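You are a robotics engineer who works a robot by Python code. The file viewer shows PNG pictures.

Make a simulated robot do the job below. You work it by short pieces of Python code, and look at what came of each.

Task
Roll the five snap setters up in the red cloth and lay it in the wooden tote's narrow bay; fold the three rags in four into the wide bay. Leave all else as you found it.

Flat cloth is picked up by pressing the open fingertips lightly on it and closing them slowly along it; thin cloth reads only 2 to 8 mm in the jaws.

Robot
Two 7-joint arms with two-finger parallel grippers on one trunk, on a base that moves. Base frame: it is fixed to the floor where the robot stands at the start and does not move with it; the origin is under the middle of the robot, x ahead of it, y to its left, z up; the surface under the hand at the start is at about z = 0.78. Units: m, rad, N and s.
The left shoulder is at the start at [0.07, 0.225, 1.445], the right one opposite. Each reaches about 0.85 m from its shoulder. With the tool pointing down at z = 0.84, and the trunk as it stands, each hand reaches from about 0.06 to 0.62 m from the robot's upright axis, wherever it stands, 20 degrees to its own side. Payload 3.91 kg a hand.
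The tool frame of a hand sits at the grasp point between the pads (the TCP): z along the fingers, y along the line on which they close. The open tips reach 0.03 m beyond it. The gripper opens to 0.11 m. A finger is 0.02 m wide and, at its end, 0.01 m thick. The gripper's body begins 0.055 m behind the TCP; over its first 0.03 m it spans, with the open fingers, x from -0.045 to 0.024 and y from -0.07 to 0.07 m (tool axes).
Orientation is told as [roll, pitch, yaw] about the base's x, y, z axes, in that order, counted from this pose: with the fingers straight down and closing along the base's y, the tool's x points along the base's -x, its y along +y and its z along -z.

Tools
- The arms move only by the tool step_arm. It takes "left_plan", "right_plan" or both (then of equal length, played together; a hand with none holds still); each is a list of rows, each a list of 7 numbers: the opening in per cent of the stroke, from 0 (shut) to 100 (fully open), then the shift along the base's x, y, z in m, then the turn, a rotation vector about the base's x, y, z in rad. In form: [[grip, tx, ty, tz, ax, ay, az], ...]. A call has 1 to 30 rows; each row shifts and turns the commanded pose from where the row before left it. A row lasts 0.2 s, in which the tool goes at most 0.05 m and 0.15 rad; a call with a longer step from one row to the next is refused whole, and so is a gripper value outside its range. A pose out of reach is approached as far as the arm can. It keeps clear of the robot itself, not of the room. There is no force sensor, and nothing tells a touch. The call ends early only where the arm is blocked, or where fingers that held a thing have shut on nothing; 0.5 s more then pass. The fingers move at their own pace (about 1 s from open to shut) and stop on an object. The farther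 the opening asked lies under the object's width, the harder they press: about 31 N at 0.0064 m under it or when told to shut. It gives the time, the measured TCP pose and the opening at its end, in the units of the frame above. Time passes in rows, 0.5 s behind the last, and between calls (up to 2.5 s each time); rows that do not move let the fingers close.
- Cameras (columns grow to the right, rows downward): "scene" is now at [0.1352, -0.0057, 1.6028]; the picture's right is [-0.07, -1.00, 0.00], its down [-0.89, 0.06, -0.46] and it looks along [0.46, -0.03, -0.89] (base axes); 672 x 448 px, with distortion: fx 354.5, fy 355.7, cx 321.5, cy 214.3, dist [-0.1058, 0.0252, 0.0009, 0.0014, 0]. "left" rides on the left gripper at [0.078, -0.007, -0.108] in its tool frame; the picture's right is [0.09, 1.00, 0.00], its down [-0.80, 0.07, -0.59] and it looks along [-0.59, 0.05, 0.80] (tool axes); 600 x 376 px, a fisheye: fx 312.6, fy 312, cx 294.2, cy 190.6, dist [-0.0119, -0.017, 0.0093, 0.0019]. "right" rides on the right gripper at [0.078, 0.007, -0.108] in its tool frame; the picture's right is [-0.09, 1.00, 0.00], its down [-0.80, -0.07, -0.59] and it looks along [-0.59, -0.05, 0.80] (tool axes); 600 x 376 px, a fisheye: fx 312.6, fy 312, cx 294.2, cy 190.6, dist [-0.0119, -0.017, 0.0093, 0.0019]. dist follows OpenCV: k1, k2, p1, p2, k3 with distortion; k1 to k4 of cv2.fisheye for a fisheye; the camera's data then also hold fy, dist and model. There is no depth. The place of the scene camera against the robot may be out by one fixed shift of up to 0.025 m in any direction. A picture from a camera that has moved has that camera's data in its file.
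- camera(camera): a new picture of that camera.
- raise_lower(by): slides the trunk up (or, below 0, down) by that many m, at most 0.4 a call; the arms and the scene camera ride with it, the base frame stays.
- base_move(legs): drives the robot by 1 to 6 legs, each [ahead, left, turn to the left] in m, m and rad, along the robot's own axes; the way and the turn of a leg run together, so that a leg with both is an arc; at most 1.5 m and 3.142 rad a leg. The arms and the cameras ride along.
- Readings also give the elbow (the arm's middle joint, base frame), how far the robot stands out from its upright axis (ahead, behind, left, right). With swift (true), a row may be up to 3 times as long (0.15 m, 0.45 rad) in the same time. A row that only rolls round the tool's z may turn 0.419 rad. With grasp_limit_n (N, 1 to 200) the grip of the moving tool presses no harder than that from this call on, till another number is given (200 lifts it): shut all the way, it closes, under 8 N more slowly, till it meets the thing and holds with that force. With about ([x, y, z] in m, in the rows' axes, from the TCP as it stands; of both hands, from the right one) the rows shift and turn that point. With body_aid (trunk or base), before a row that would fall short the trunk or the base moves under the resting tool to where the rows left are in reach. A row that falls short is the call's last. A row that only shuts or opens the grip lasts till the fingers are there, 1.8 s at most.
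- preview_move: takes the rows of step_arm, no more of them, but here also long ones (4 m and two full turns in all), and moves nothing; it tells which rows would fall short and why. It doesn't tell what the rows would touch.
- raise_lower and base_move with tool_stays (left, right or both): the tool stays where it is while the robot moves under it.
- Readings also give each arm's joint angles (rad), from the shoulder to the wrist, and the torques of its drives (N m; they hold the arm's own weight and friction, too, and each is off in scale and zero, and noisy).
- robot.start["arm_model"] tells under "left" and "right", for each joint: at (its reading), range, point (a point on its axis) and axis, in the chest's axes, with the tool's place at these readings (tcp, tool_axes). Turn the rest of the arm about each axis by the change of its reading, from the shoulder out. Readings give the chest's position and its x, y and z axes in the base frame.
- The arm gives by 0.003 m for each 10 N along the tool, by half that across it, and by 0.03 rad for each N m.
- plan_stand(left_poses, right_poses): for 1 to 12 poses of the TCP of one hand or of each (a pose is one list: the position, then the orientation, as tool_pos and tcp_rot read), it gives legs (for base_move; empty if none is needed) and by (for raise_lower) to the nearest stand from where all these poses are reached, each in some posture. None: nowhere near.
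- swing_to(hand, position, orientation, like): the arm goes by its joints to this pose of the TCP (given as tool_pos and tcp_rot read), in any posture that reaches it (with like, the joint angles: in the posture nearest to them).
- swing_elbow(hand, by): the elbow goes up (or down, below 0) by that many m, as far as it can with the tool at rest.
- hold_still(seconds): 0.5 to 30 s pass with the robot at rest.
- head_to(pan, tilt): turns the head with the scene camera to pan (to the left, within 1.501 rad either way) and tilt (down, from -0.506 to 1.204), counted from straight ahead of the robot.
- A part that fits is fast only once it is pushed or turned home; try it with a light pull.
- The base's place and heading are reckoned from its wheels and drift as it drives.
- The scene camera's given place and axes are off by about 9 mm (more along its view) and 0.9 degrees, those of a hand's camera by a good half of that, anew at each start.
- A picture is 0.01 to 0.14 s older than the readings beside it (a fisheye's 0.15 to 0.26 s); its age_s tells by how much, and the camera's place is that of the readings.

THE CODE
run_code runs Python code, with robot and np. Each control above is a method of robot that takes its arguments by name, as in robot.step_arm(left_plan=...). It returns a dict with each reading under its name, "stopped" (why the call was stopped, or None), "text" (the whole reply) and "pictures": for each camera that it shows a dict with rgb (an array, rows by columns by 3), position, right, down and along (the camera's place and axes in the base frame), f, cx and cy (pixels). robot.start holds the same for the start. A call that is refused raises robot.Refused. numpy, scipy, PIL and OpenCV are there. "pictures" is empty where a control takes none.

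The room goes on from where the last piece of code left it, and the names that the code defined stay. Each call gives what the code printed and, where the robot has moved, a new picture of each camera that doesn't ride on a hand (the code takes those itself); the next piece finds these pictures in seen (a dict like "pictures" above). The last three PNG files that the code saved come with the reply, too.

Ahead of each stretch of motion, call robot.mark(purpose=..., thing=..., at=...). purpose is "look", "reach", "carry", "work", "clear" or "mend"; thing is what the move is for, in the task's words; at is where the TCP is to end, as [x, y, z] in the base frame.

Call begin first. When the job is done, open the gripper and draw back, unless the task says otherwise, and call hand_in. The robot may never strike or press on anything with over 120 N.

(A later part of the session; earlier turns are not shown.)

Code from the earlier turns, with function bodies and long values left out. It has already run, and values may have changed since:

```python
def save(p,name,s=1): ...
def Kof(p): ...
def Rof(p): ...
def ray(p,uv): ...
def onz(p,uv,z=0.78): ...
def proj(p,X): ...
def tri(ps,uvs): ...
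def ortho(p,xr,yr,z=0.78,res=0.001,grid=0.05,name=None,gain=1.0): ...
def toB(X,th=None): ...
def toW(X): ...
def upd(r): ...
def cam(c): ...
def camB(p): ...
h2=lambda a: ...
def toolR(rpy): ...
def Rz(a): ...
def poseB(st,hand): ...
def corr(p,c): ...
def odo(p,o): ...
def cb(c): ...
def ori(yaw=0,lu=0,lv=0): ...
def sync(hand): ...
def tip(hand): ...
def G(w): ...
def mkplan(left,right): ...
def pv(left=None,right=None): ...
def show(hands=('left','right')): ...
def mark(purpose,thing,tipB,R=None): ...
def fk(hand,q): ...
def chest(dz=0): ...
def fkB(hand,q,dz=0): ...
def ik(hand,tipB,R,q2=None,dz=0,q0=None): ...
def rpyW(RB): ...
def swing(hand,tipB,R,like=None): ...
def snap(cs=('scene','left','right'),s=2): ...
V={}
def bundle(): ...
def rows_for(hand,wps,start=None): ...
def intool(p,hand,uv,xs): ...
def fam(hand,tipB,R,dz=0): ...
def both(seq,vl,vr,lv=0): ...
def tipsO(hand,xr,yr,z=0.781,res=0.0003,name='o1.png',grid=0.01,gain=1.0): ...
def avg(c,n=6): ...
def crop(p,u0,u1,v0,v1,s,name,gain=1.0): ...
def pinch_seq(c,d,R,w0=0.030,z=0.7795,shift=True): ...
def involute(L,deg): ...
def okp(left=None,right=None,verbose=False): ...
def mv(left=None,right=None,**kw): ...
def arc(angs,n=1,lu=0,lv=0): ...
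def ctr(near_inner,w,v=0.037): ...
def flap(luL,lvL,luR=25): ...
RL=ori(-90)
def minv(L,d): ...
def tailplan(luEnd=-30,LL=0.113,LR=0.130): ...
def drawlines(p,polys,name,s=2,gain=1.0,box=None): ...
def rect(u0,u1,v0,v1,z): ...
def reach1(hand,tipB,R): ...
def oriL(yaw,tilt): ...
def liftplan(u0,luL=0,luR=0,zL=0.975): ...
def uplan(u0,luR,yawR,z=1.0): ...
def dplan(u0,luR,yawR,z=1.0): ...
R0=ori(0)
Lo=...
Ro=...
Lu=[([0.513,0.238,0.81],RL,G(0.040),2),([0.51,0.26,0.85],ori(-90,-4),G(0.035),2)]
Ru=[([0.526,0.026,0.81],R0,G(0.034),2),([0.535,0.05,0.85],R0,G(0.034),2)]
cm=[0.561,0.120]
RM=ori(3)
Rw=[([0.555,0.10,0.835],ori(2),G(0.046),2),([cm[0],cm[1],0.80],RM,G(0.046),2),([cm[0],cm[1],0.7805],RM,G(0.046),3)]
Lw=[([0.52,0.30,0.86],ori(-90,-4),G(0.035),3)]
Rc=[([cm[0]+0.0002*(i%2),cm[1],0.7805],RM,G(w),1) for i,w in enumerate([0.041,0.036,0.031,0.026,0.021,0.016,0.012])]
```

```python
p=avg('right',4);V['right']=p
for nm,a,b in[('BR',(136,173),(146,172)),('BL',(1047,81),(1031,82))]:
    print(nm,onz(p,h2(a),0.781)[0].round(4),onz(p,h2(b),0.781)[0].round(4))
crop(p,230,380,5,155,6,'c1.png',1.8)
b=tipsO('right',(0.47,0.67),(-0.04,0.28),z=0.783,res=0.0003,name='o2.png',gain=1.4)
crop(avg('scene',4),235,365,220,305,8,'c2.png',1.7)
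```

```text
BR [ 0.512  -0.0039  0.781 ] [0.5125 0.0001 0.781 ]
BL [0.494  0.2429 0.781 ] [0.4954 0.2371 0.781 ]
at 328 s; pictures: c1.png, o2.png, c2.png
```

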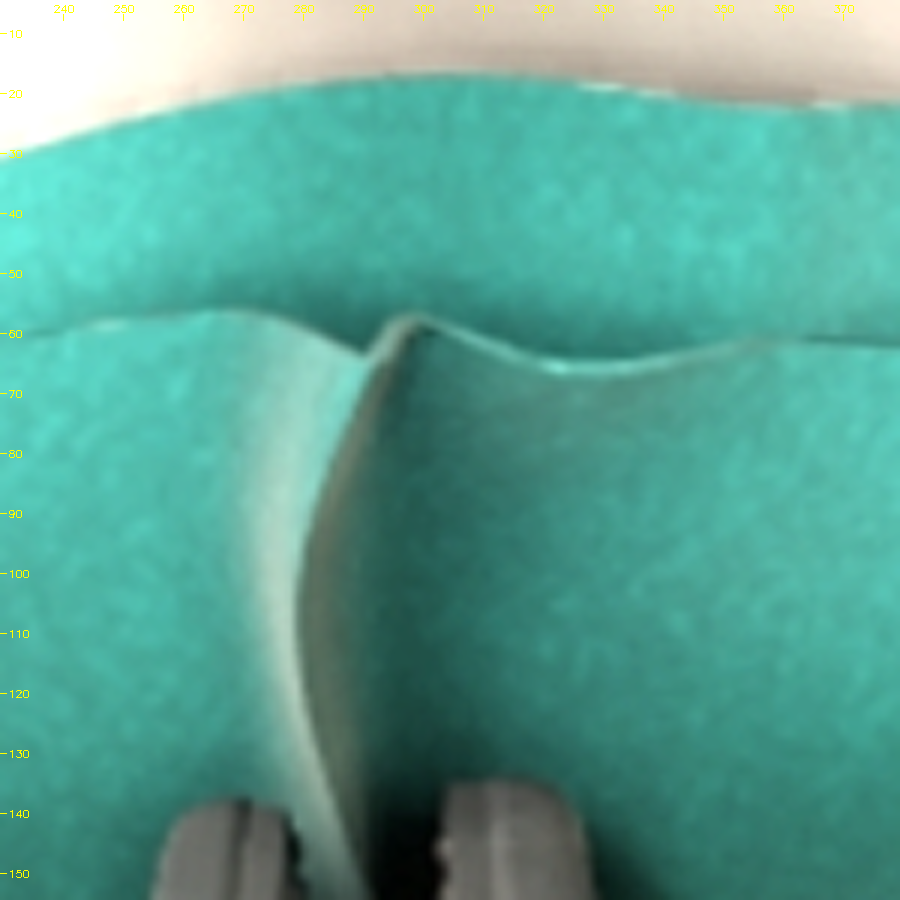

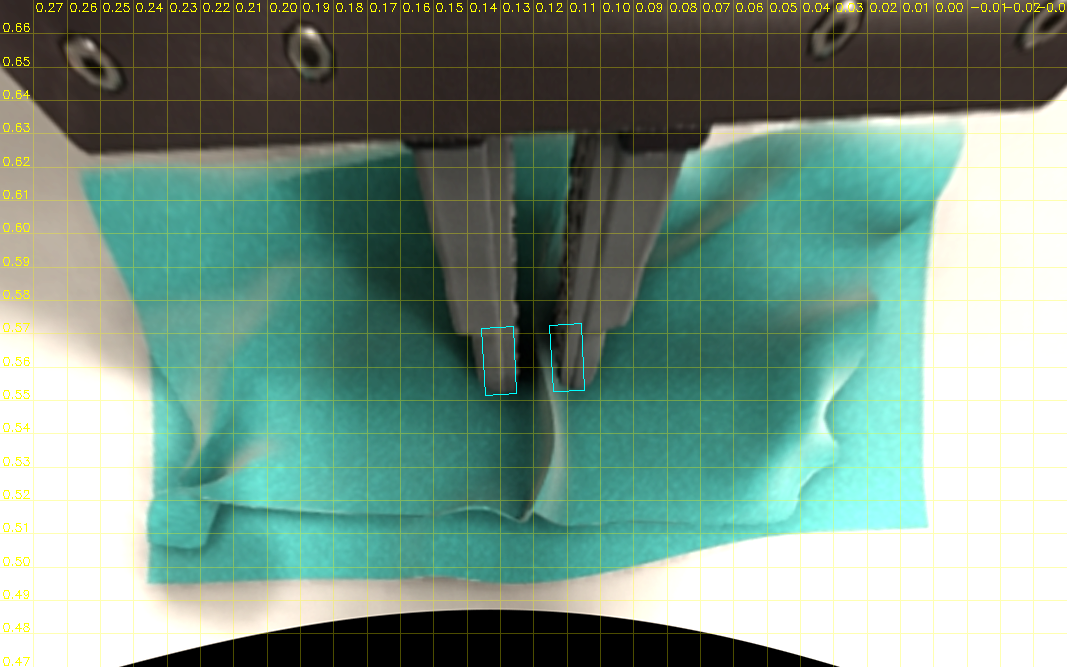

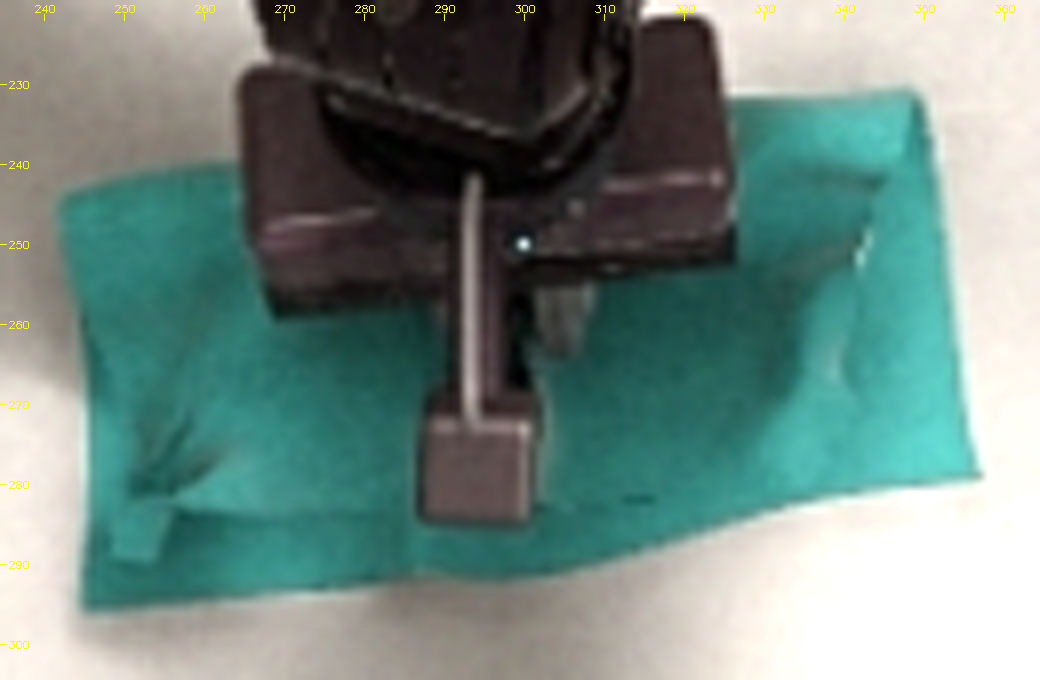

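```python
Rc=[([cm[0],cm[1],0.780],RM,G(0.0075),1),([cm[0]+0.0003,cm[1],0.780],RM,G(0.002),2)]
mv(right=Rc)
p=avg('right',3);V['right']=p;save(p,'right.png',2)
```

```text
right tip [0.5626 0.1195 0.782 ] err [ 0.0014 -0.0004  0.002 ] rerr 0.004 w 0.0023 q [ 1.15 -0.03 -1.96  1.1  -1.05 -0.21  2.68] elb [ 0.485 -0.118  1.22 ]
at 334 s; pictures: scene, right.png
```

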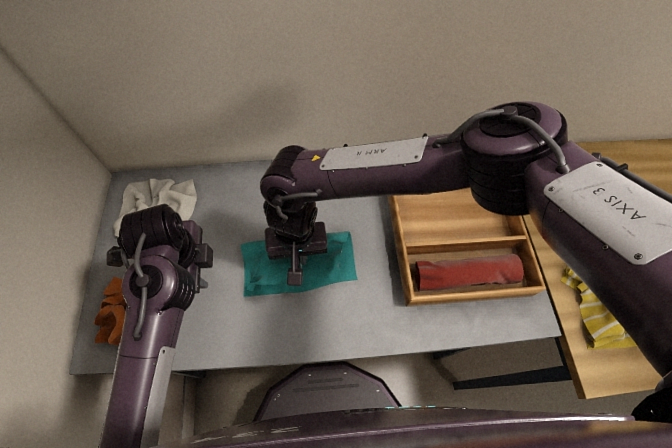

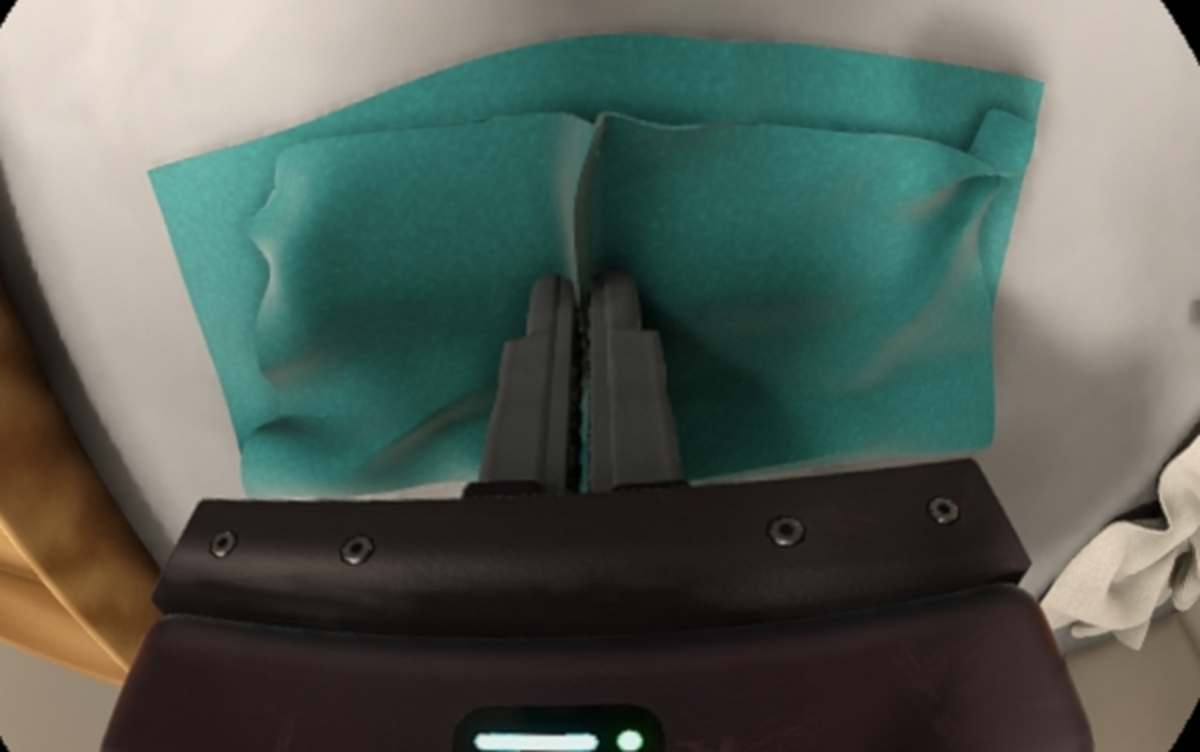

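```python
RT=ori(3,-12)
Ro=[([cm[0]+0.0002*(i%2),cm[1],0.7808],RM,G(w),1) for i,w in enumerate([0.012,0.022,0.032,0.042,0.048])]
ce=[0.5175,0.120]
Rm_=[([0.556,0.12,0.793],ori(3,-2),G(0.05),1),([0.528,0.12,0.797],ori(3,-9),G(0.07),2),([ce[0],ce[1],0.7815],RT,G(0.072),3)]
mark('mend','teal rag',Rm_[-1][0],RT)
mv(right=Ro+Rm_)
p=avg('right',3);V['right']=p;save(p,'right.png',2)
b=tipsO('right',(0.47,0.67),(-0.04,0.28),z=0.782,res=0.0003,name='o2.png',gain=1.4)
```

```text
right tip [0.5187 0.1197 0.7842] err [ 0.0012 -0.0005  0.0027] rerr 0.006 w 0.0704 q [ 1.02  0.1  -1.88  1.41 -1.03 -0.68  2.76] elb [ 0.468 -0.155  1.187]
at 338 s; pictures: scene, right.png, o2.png
```

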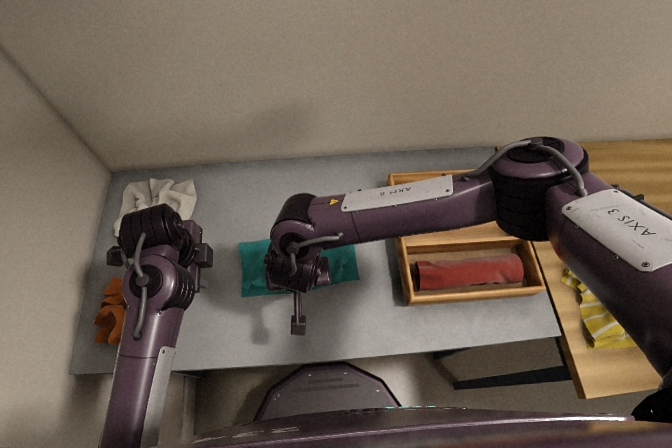

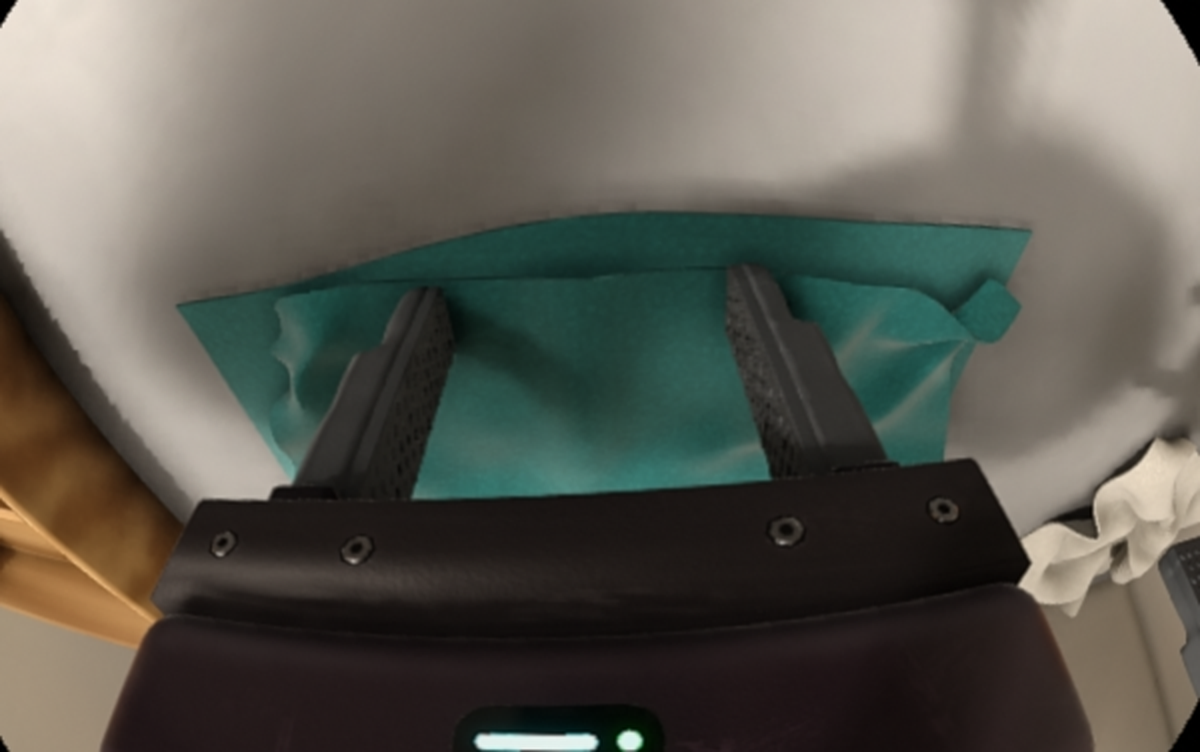

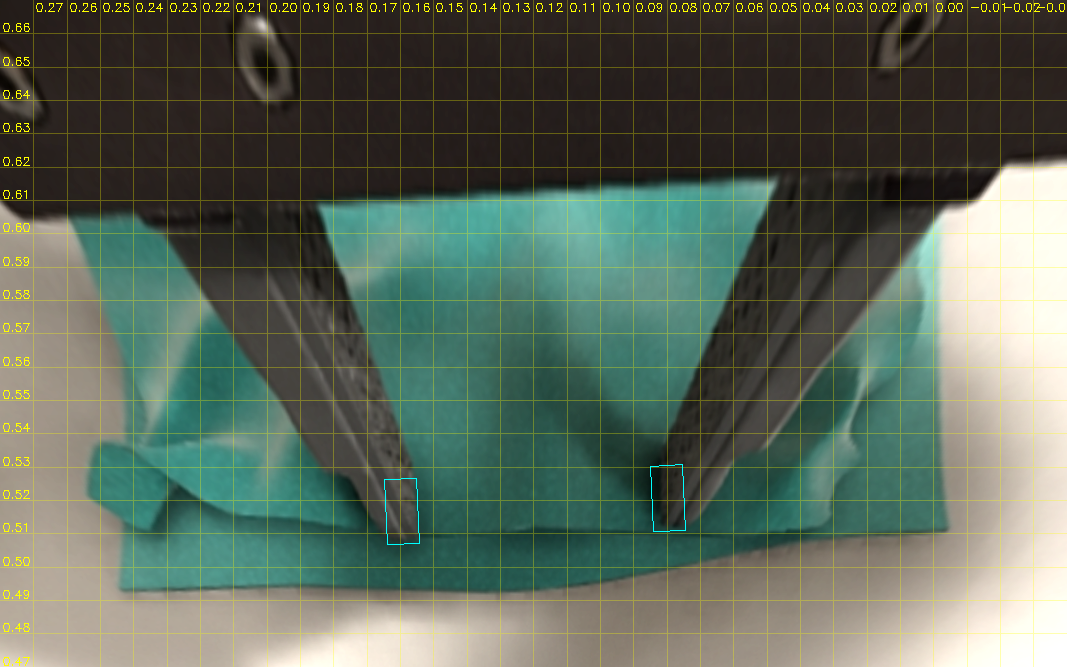

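```python
RT=ori(2,-16);ce=[0.5098,0.121]
Rm_=[([0.5145,0.1205,0.789],ori(2.5,-14),G(0.067),1),([ce[0],ce[1],0.787],RT,G(0.064),1),([ce[0],ce[1],0.7812],RT,G(0.064),2)]
Rc=[([ce[0]+0.0003*(i%2),ce[1],0.7812+0.0002*(i%2)],RT,G(w),1) for i,w in enumerate([0.058,0.051,0.044,0.037,0.030,0.023,0.016])]
mark('work','teal rag',Rm_[-1][0],RT)
mv(right=Rm_+Rc)
p=avg('right',3);V['right']=p;save(p,'right.png',2)
b=tipsO('right',(0.47,0.67),(-0.04,0.28),z=0.782,res=0.0003,name='o2.png',gain=1.4)
crop(avg('scene',4),235,365,220,305,8,'c2.png',1.7)
```

```text
right tip [0.5114 0.1213 0.7843] err [0.0015 0.0003 0.0031] rerr 0.007 w 0.0138 q [ 0.9   0.15 -1.77  1.45 -1.02 -0.89  2.68] elb [ 0.446 -0.169  1.159]
at 342 s; pictures: scene, right.png, o2.png, c2.png
```

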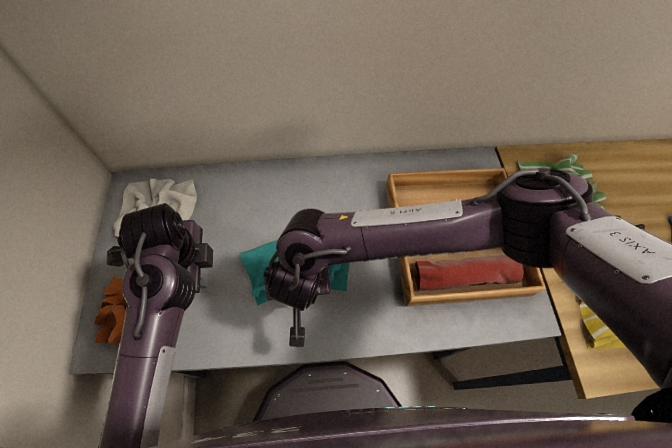

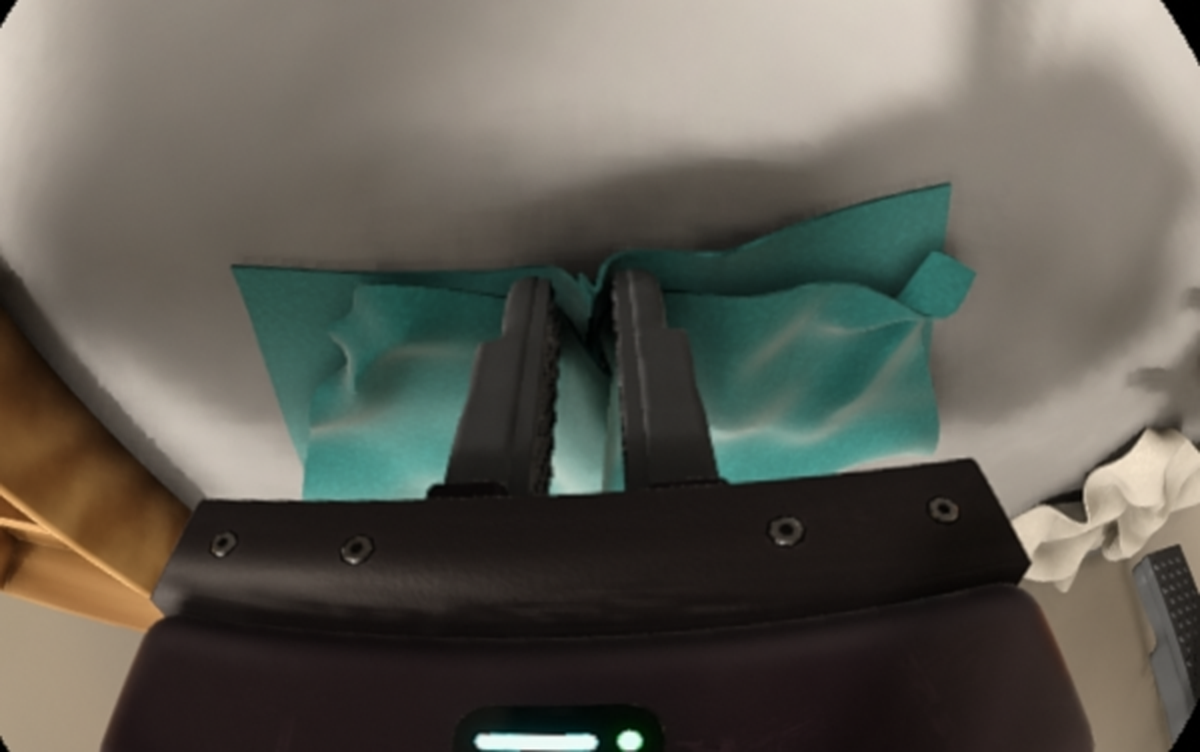

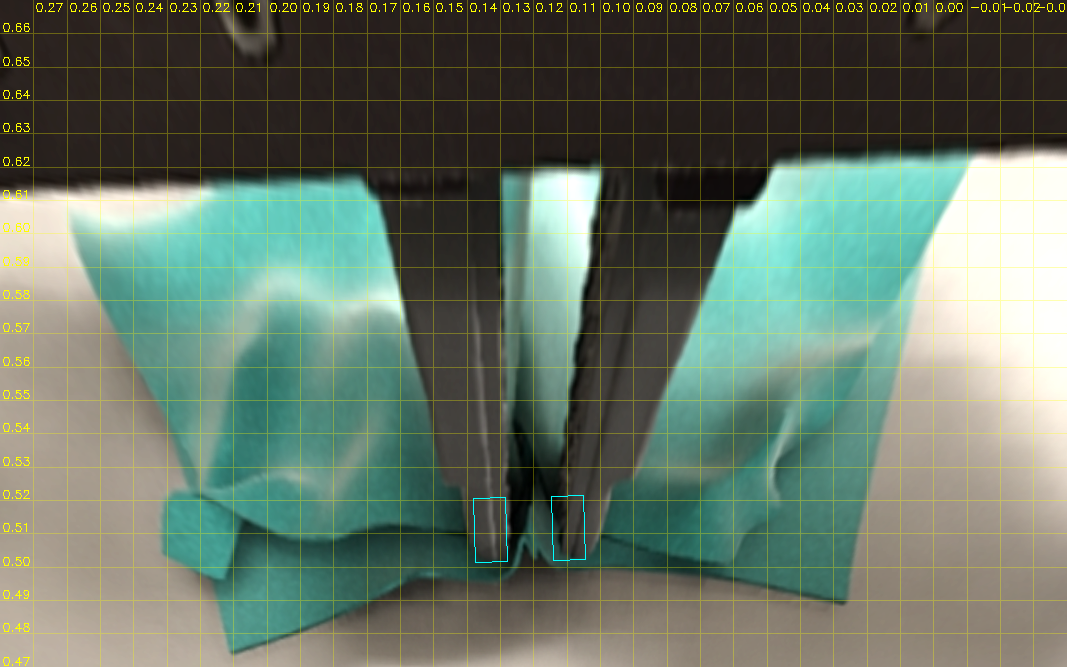

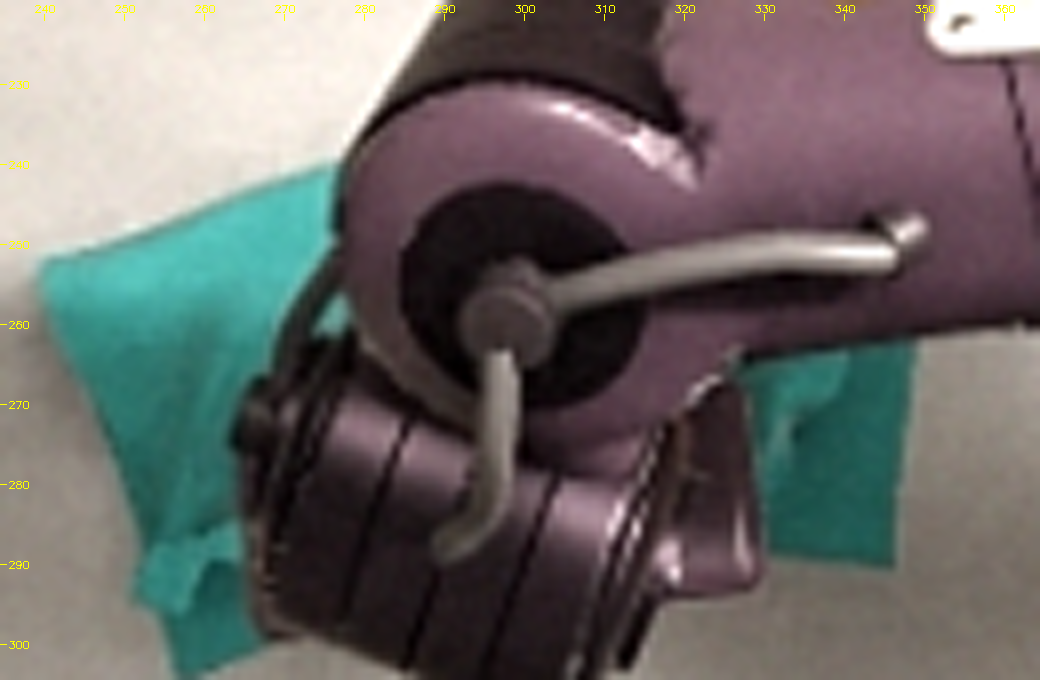

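```python
Rw=[([0.5098,0.121,0.789],RT,G(0.018),1),([0.515,0.121,0.798],ori(2,-12),G(0.030),1),([0.535,0.121,0.803],ori(1,-6),G(0.036),1),([0.552,0.121,0.800],ori(0),G(0.036),2)]
mark('reach','teal rag',[0.552,0.121,0.783],ori(0))
mv(right=Rw)
p=avg('right',3);V['right']=p;save(p,'right.png',2)
b=tipsO('right',(0.47,0.67),(-0.04,0.28),z=0.782,res=0.0003,name='o2.png',gain=1.4)
crop(avg('scene',4),235,365,220,310,8,'c2.png',1.7)
```

```text
right tip [0.5531 0.1212 0.8004] err [0.0011 0.0001 0.0004] rerr 0.006 w 0.0355 q [ 0.93  0.07 -1.54  1.16 -1.25 -0.57  2.54] elb [ 0.456 -0.146  1.169]
at 343 s; pictures: scene, right.png, o2.png, c2.png
```

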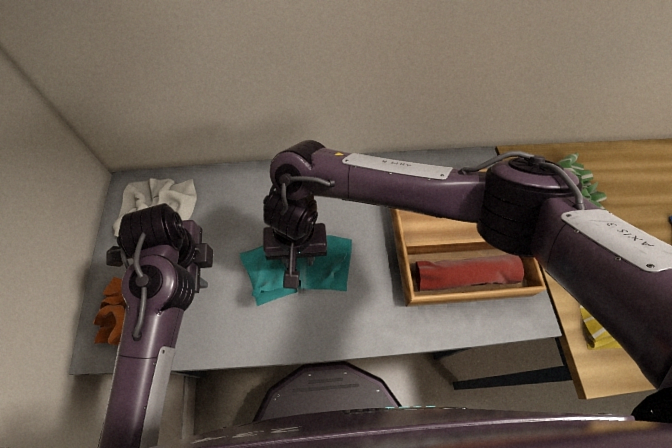

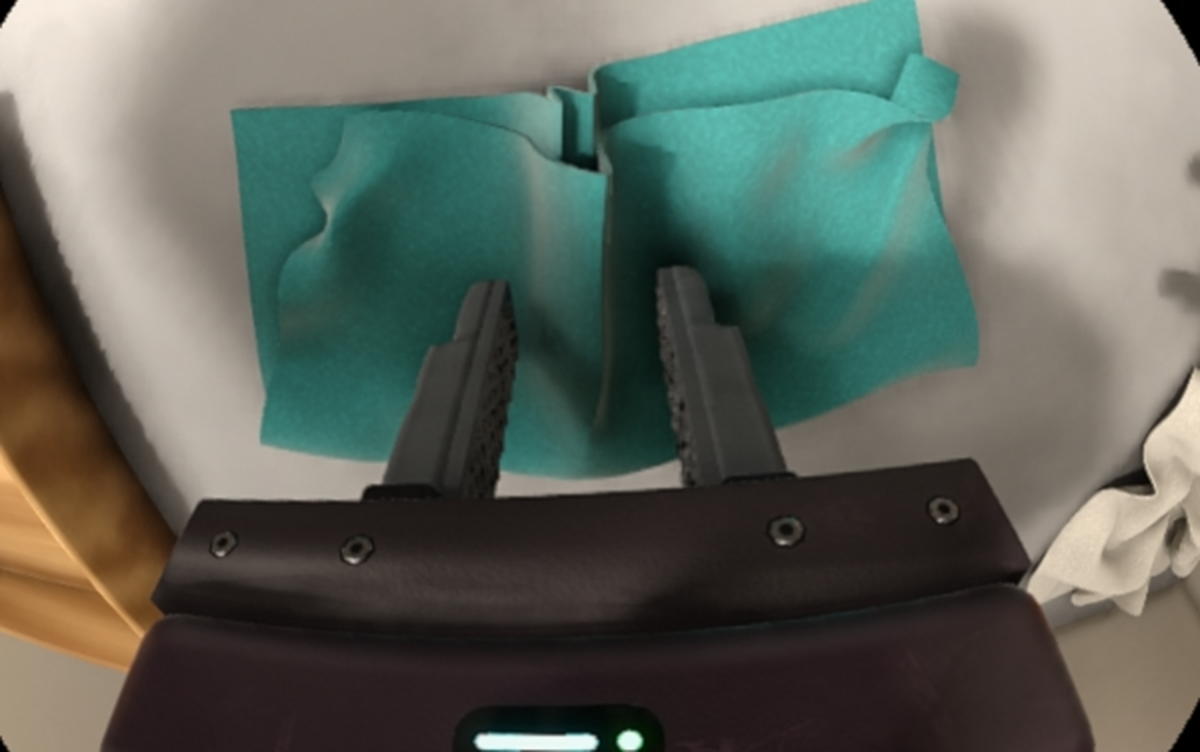

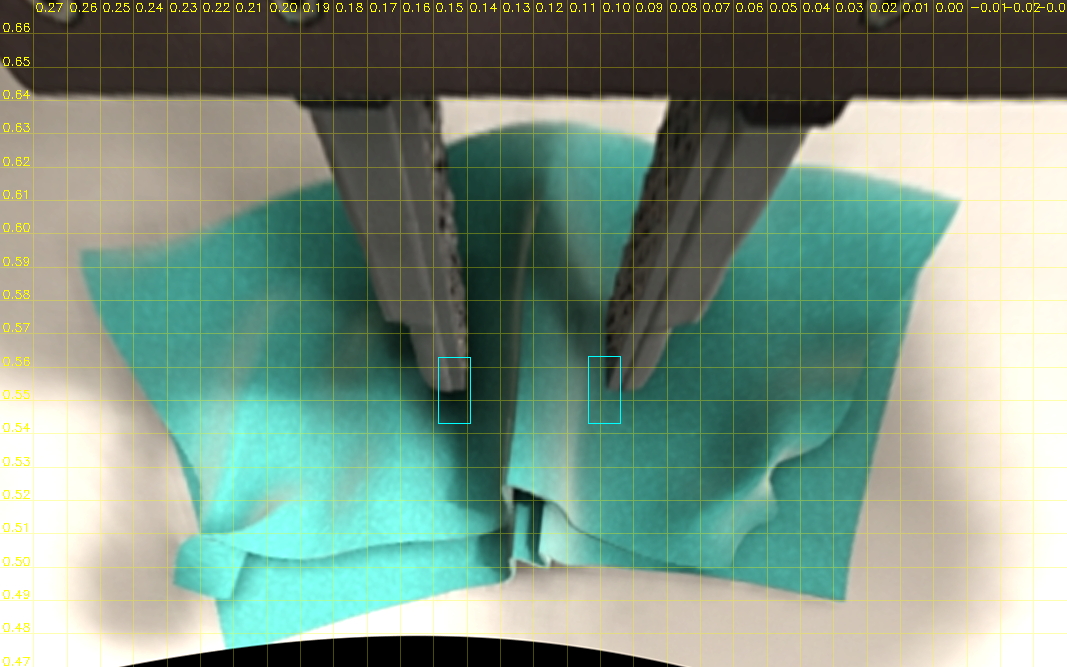

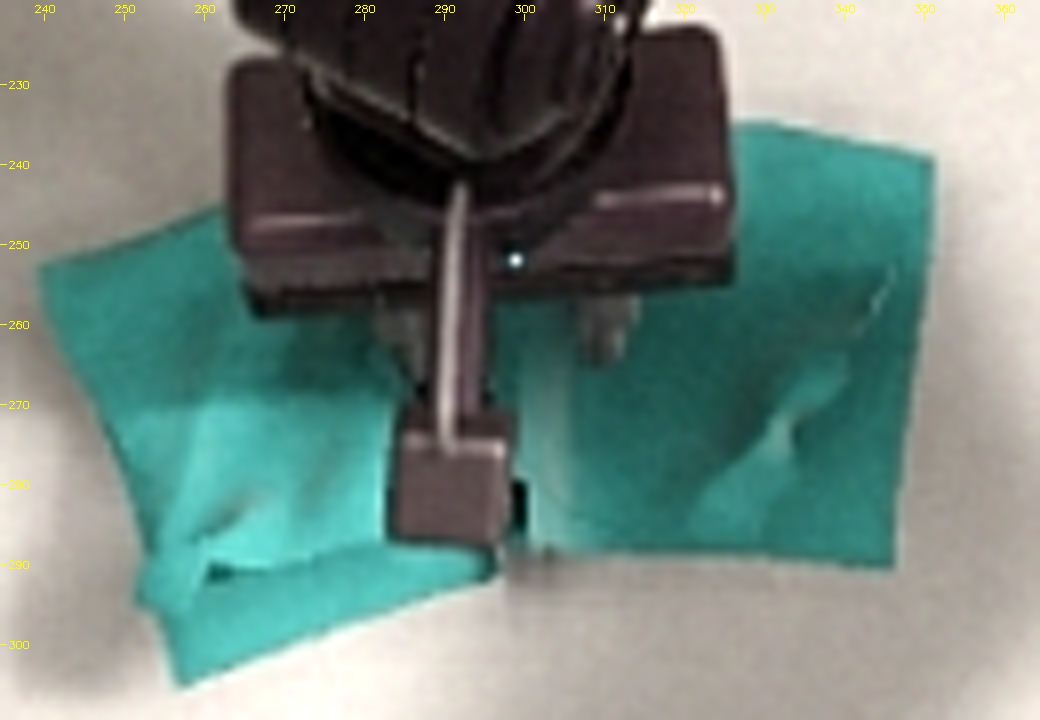

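```python
cm=[0.546,0.1205];RM=ori(-1)
Rw=[([cm[0],cm[1],0.788],RM,G(0.032),1),([cm[0],cm[1],0.7812],RM,G(0.030),2)]
Rc=[([cm[0]+0.0003*(i%2),cm[1],0.7812+0.0001*(i%2)],RM,G(w),1) for i,w in enumerate([0.025,0.020,0.015,0.010])]+[([cm[0]+0.0004,cm[1],0.7812],RM,G(0.002),2)]
mv(right=Rw+Rc)
p=avg('right',3);V['right']=p;save(p,'right.png',2)
```

```text
right tip [0.5472 0.1203 0.7823] err [ 0.0008 -0.0003  0.0011] rerr 0.004 w 0.0031 q [ 0.9   0.07 -1.55  1.12 -1.21 -0.58  2.52] elb [ 0.45  -0.143  1.161]
at 346 s; pictures: scene, right.png
```

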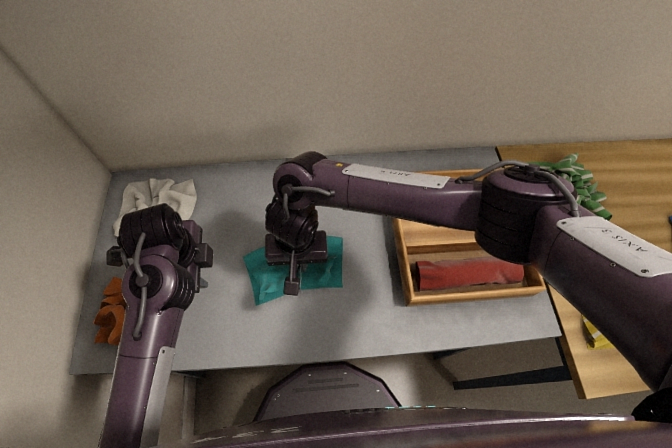

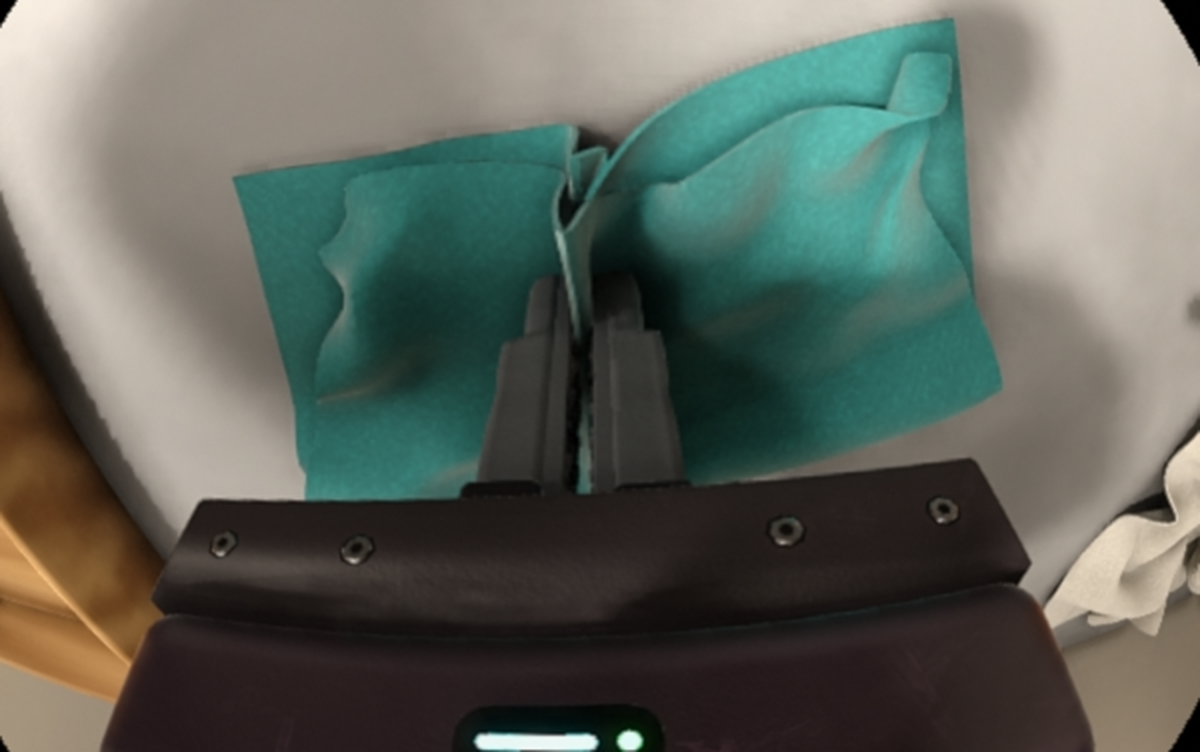

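```python
g2=G(0.002)
Rw=[([0.548,0.1205,0.80],RM,g2,2),([0.550,0.120,0.84],RM,g2,3)]
mark('work','teal rag',[0.55,0.12,0.92],RM)
mv(right=Rw)
robot.hold_still(seconds=0.5)
snap(('scene','left','right'))
```

```text
right tip [0.5511 0.1193 0.8407] err [ 0.0011 -0.0008  0.0007] rerr 0.004 w 0.0031 q [ 0.97  0.1  -1.49  1.27 -1.38 -0.57  2.67] elb [ 0.464 -0.155  1.18 ]
at 348 s; pictures: scene, scene.png, left.png, right.png
```

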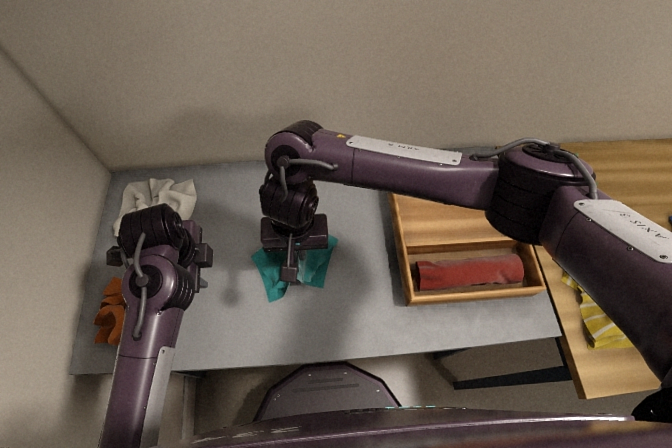

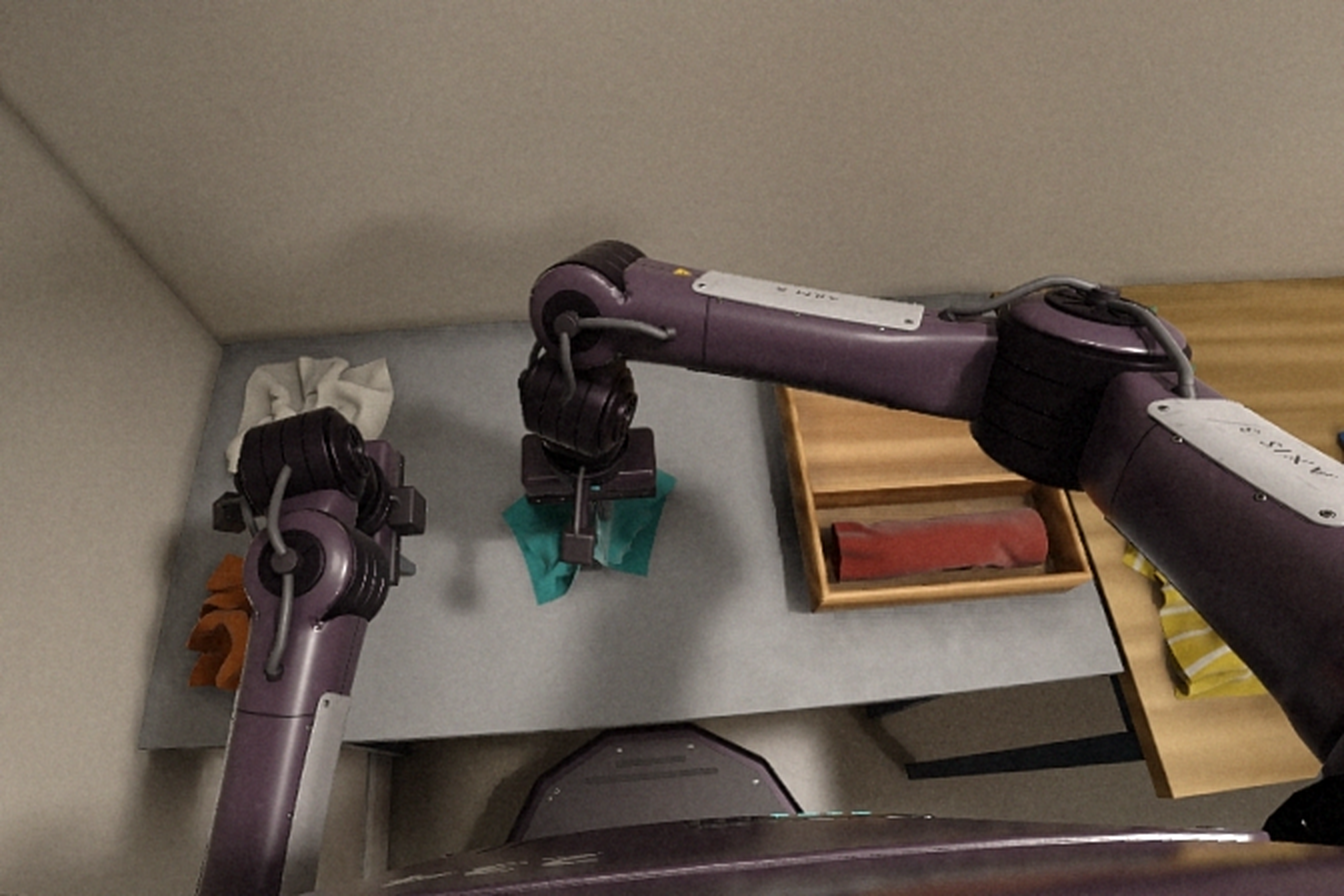

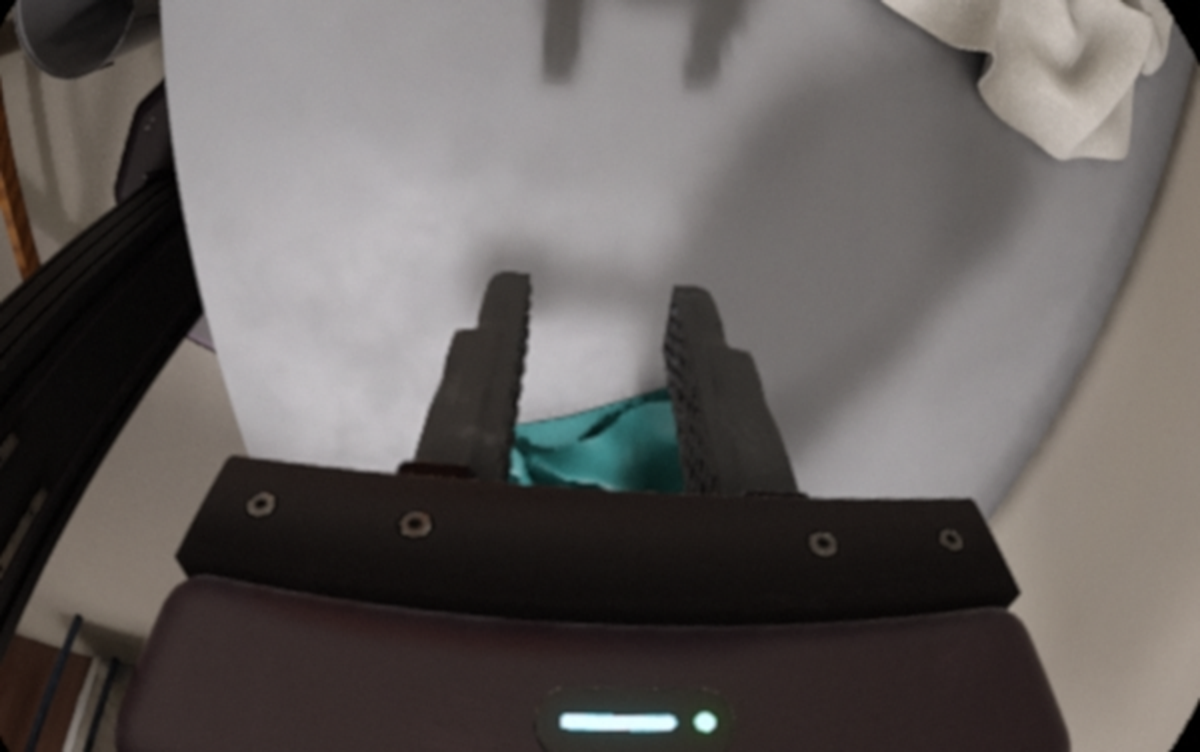

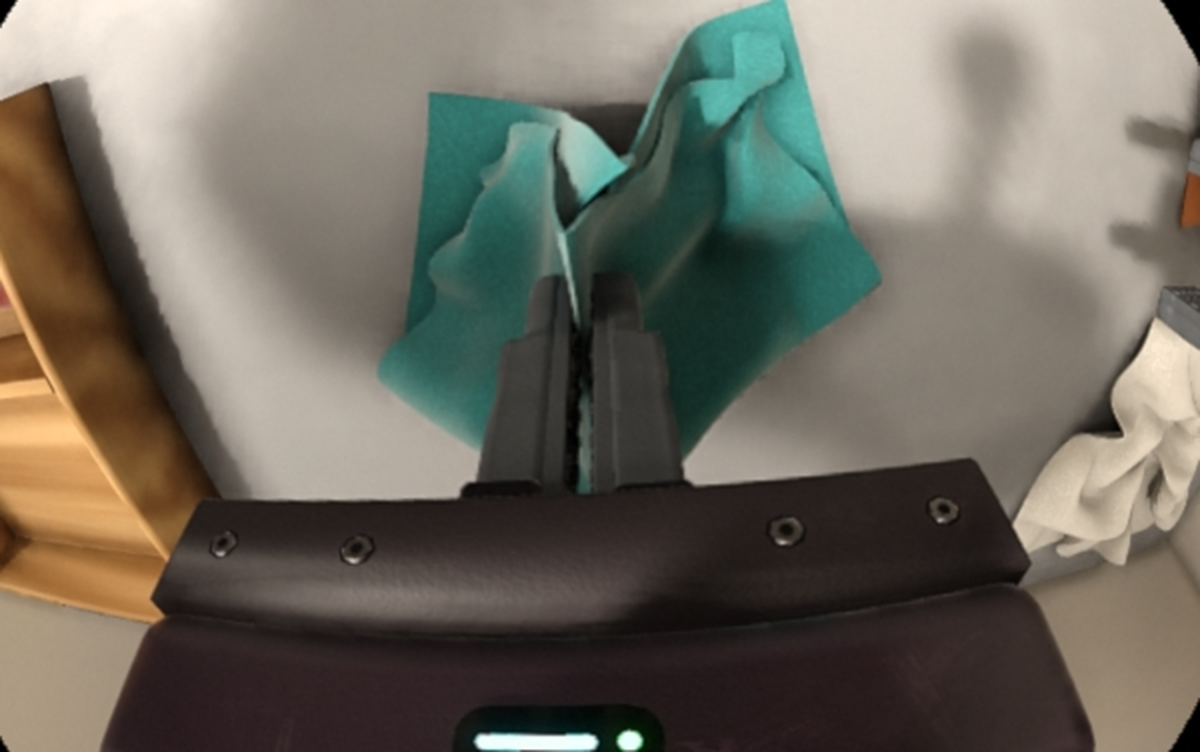

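```python
Rw=[([0.555,0.115,0.885],ori(0,2),g2,2),([0.565,0.10,0.925],ori(0,4),g2,3)]
mv(right=Rw)
robot.hold_still(seconds=0.5)
snap(('scene','left','right'))
```

```text
right tip [0.5656 0.0992 0.9259] err [ 0.0005 -0.001   0.0009] rerr 0.005 w 0.0031 q [ 1.29  0.16 -1.64  1.44 -1.44 -0.19  2.84] elb [ 0.502 -0.173  1.265]
at 350 s; pictures: scene, scene.png, left.png, right.png
```

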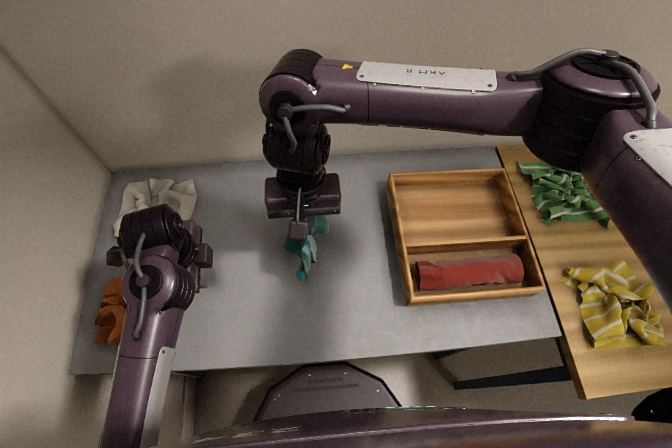

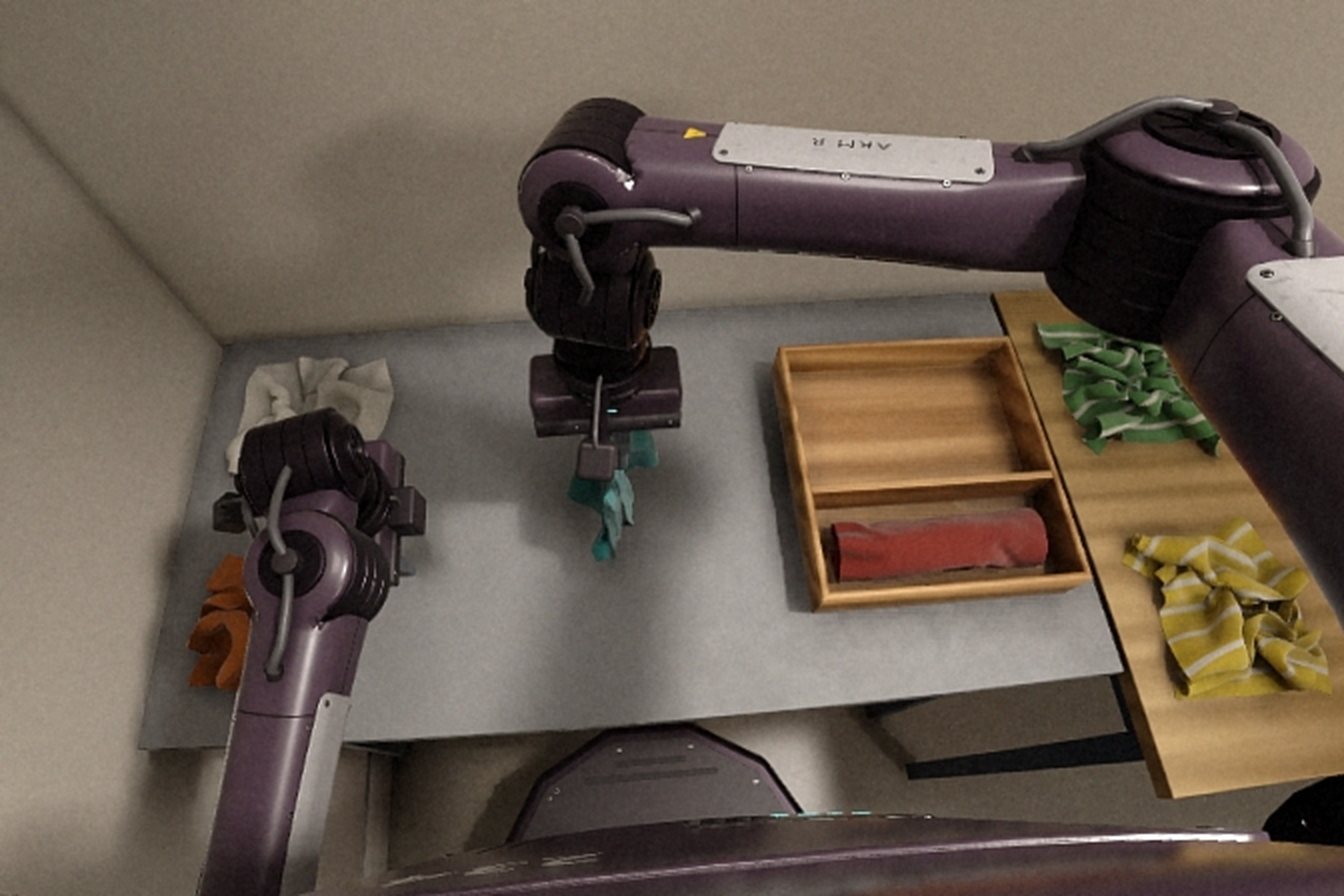

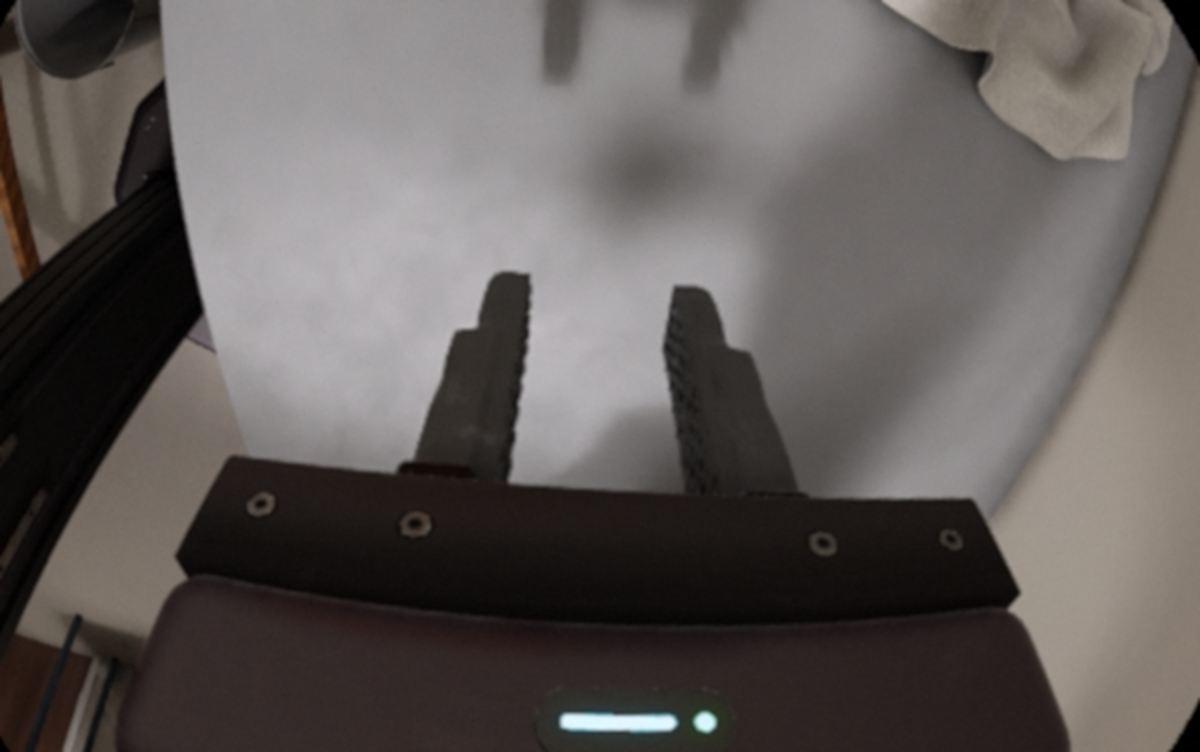

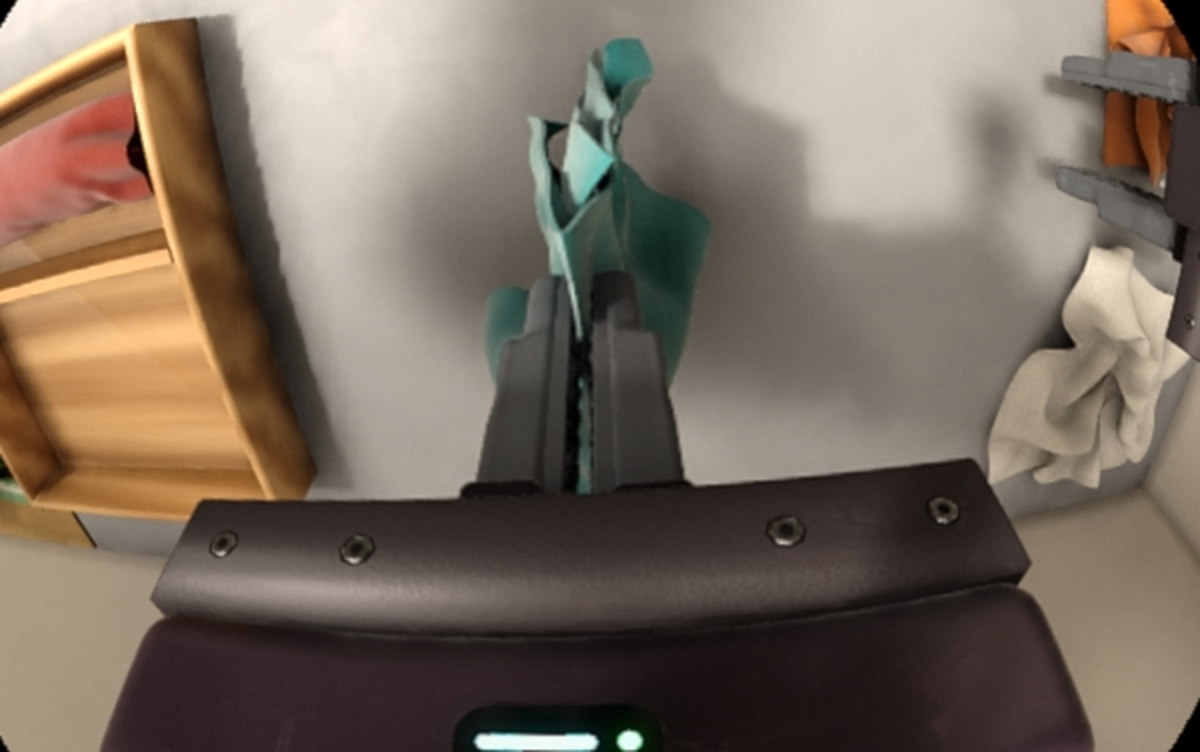

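```python
def bayplan(u,g,vend,zend=0.797,lean=-18,yaw=0,pre=True):
    w=[([u-0.012,-0.02,0.928],ori(yaw,2),g,3)] if pre else []
    w+=[([u,-0.115,0.918],ori(yaw,0,-3),g,3),([u,-0.16,0.872],ori(yaw,0,-8),g,2),([u,-0.19,0.83],ori(yaw,0,lean*0.7),g,2),([u,-0.22,zend+0.008],ori(yaw,0,lean),g,2)]
    if vend<-0.235: w+=[([u,vend,zend],ori(yaw,0,lean),g,max(2,int(round((-0.22-vend)/0.03))))]
    return w
Rw=bayplan(0.628,g2,-0.315)
mark('carry','teal rag',Rw[-1][0],Rw[-1][1])
mv(right=Rw)
snap(('scene','right'))
```

```text
right tip [ 0.6289 -0.3161  0.7977] err [ 0.0009 -0.0012  0.0007] rerr 0.004 w 0.0032 q [ 1.15  0.9  -1.89  0.97 -0.83  0.44  1.74] elb [ 0.396 -0.368  1.26 ]
at 354 s; pictures: scene, scene.png, right.png
```

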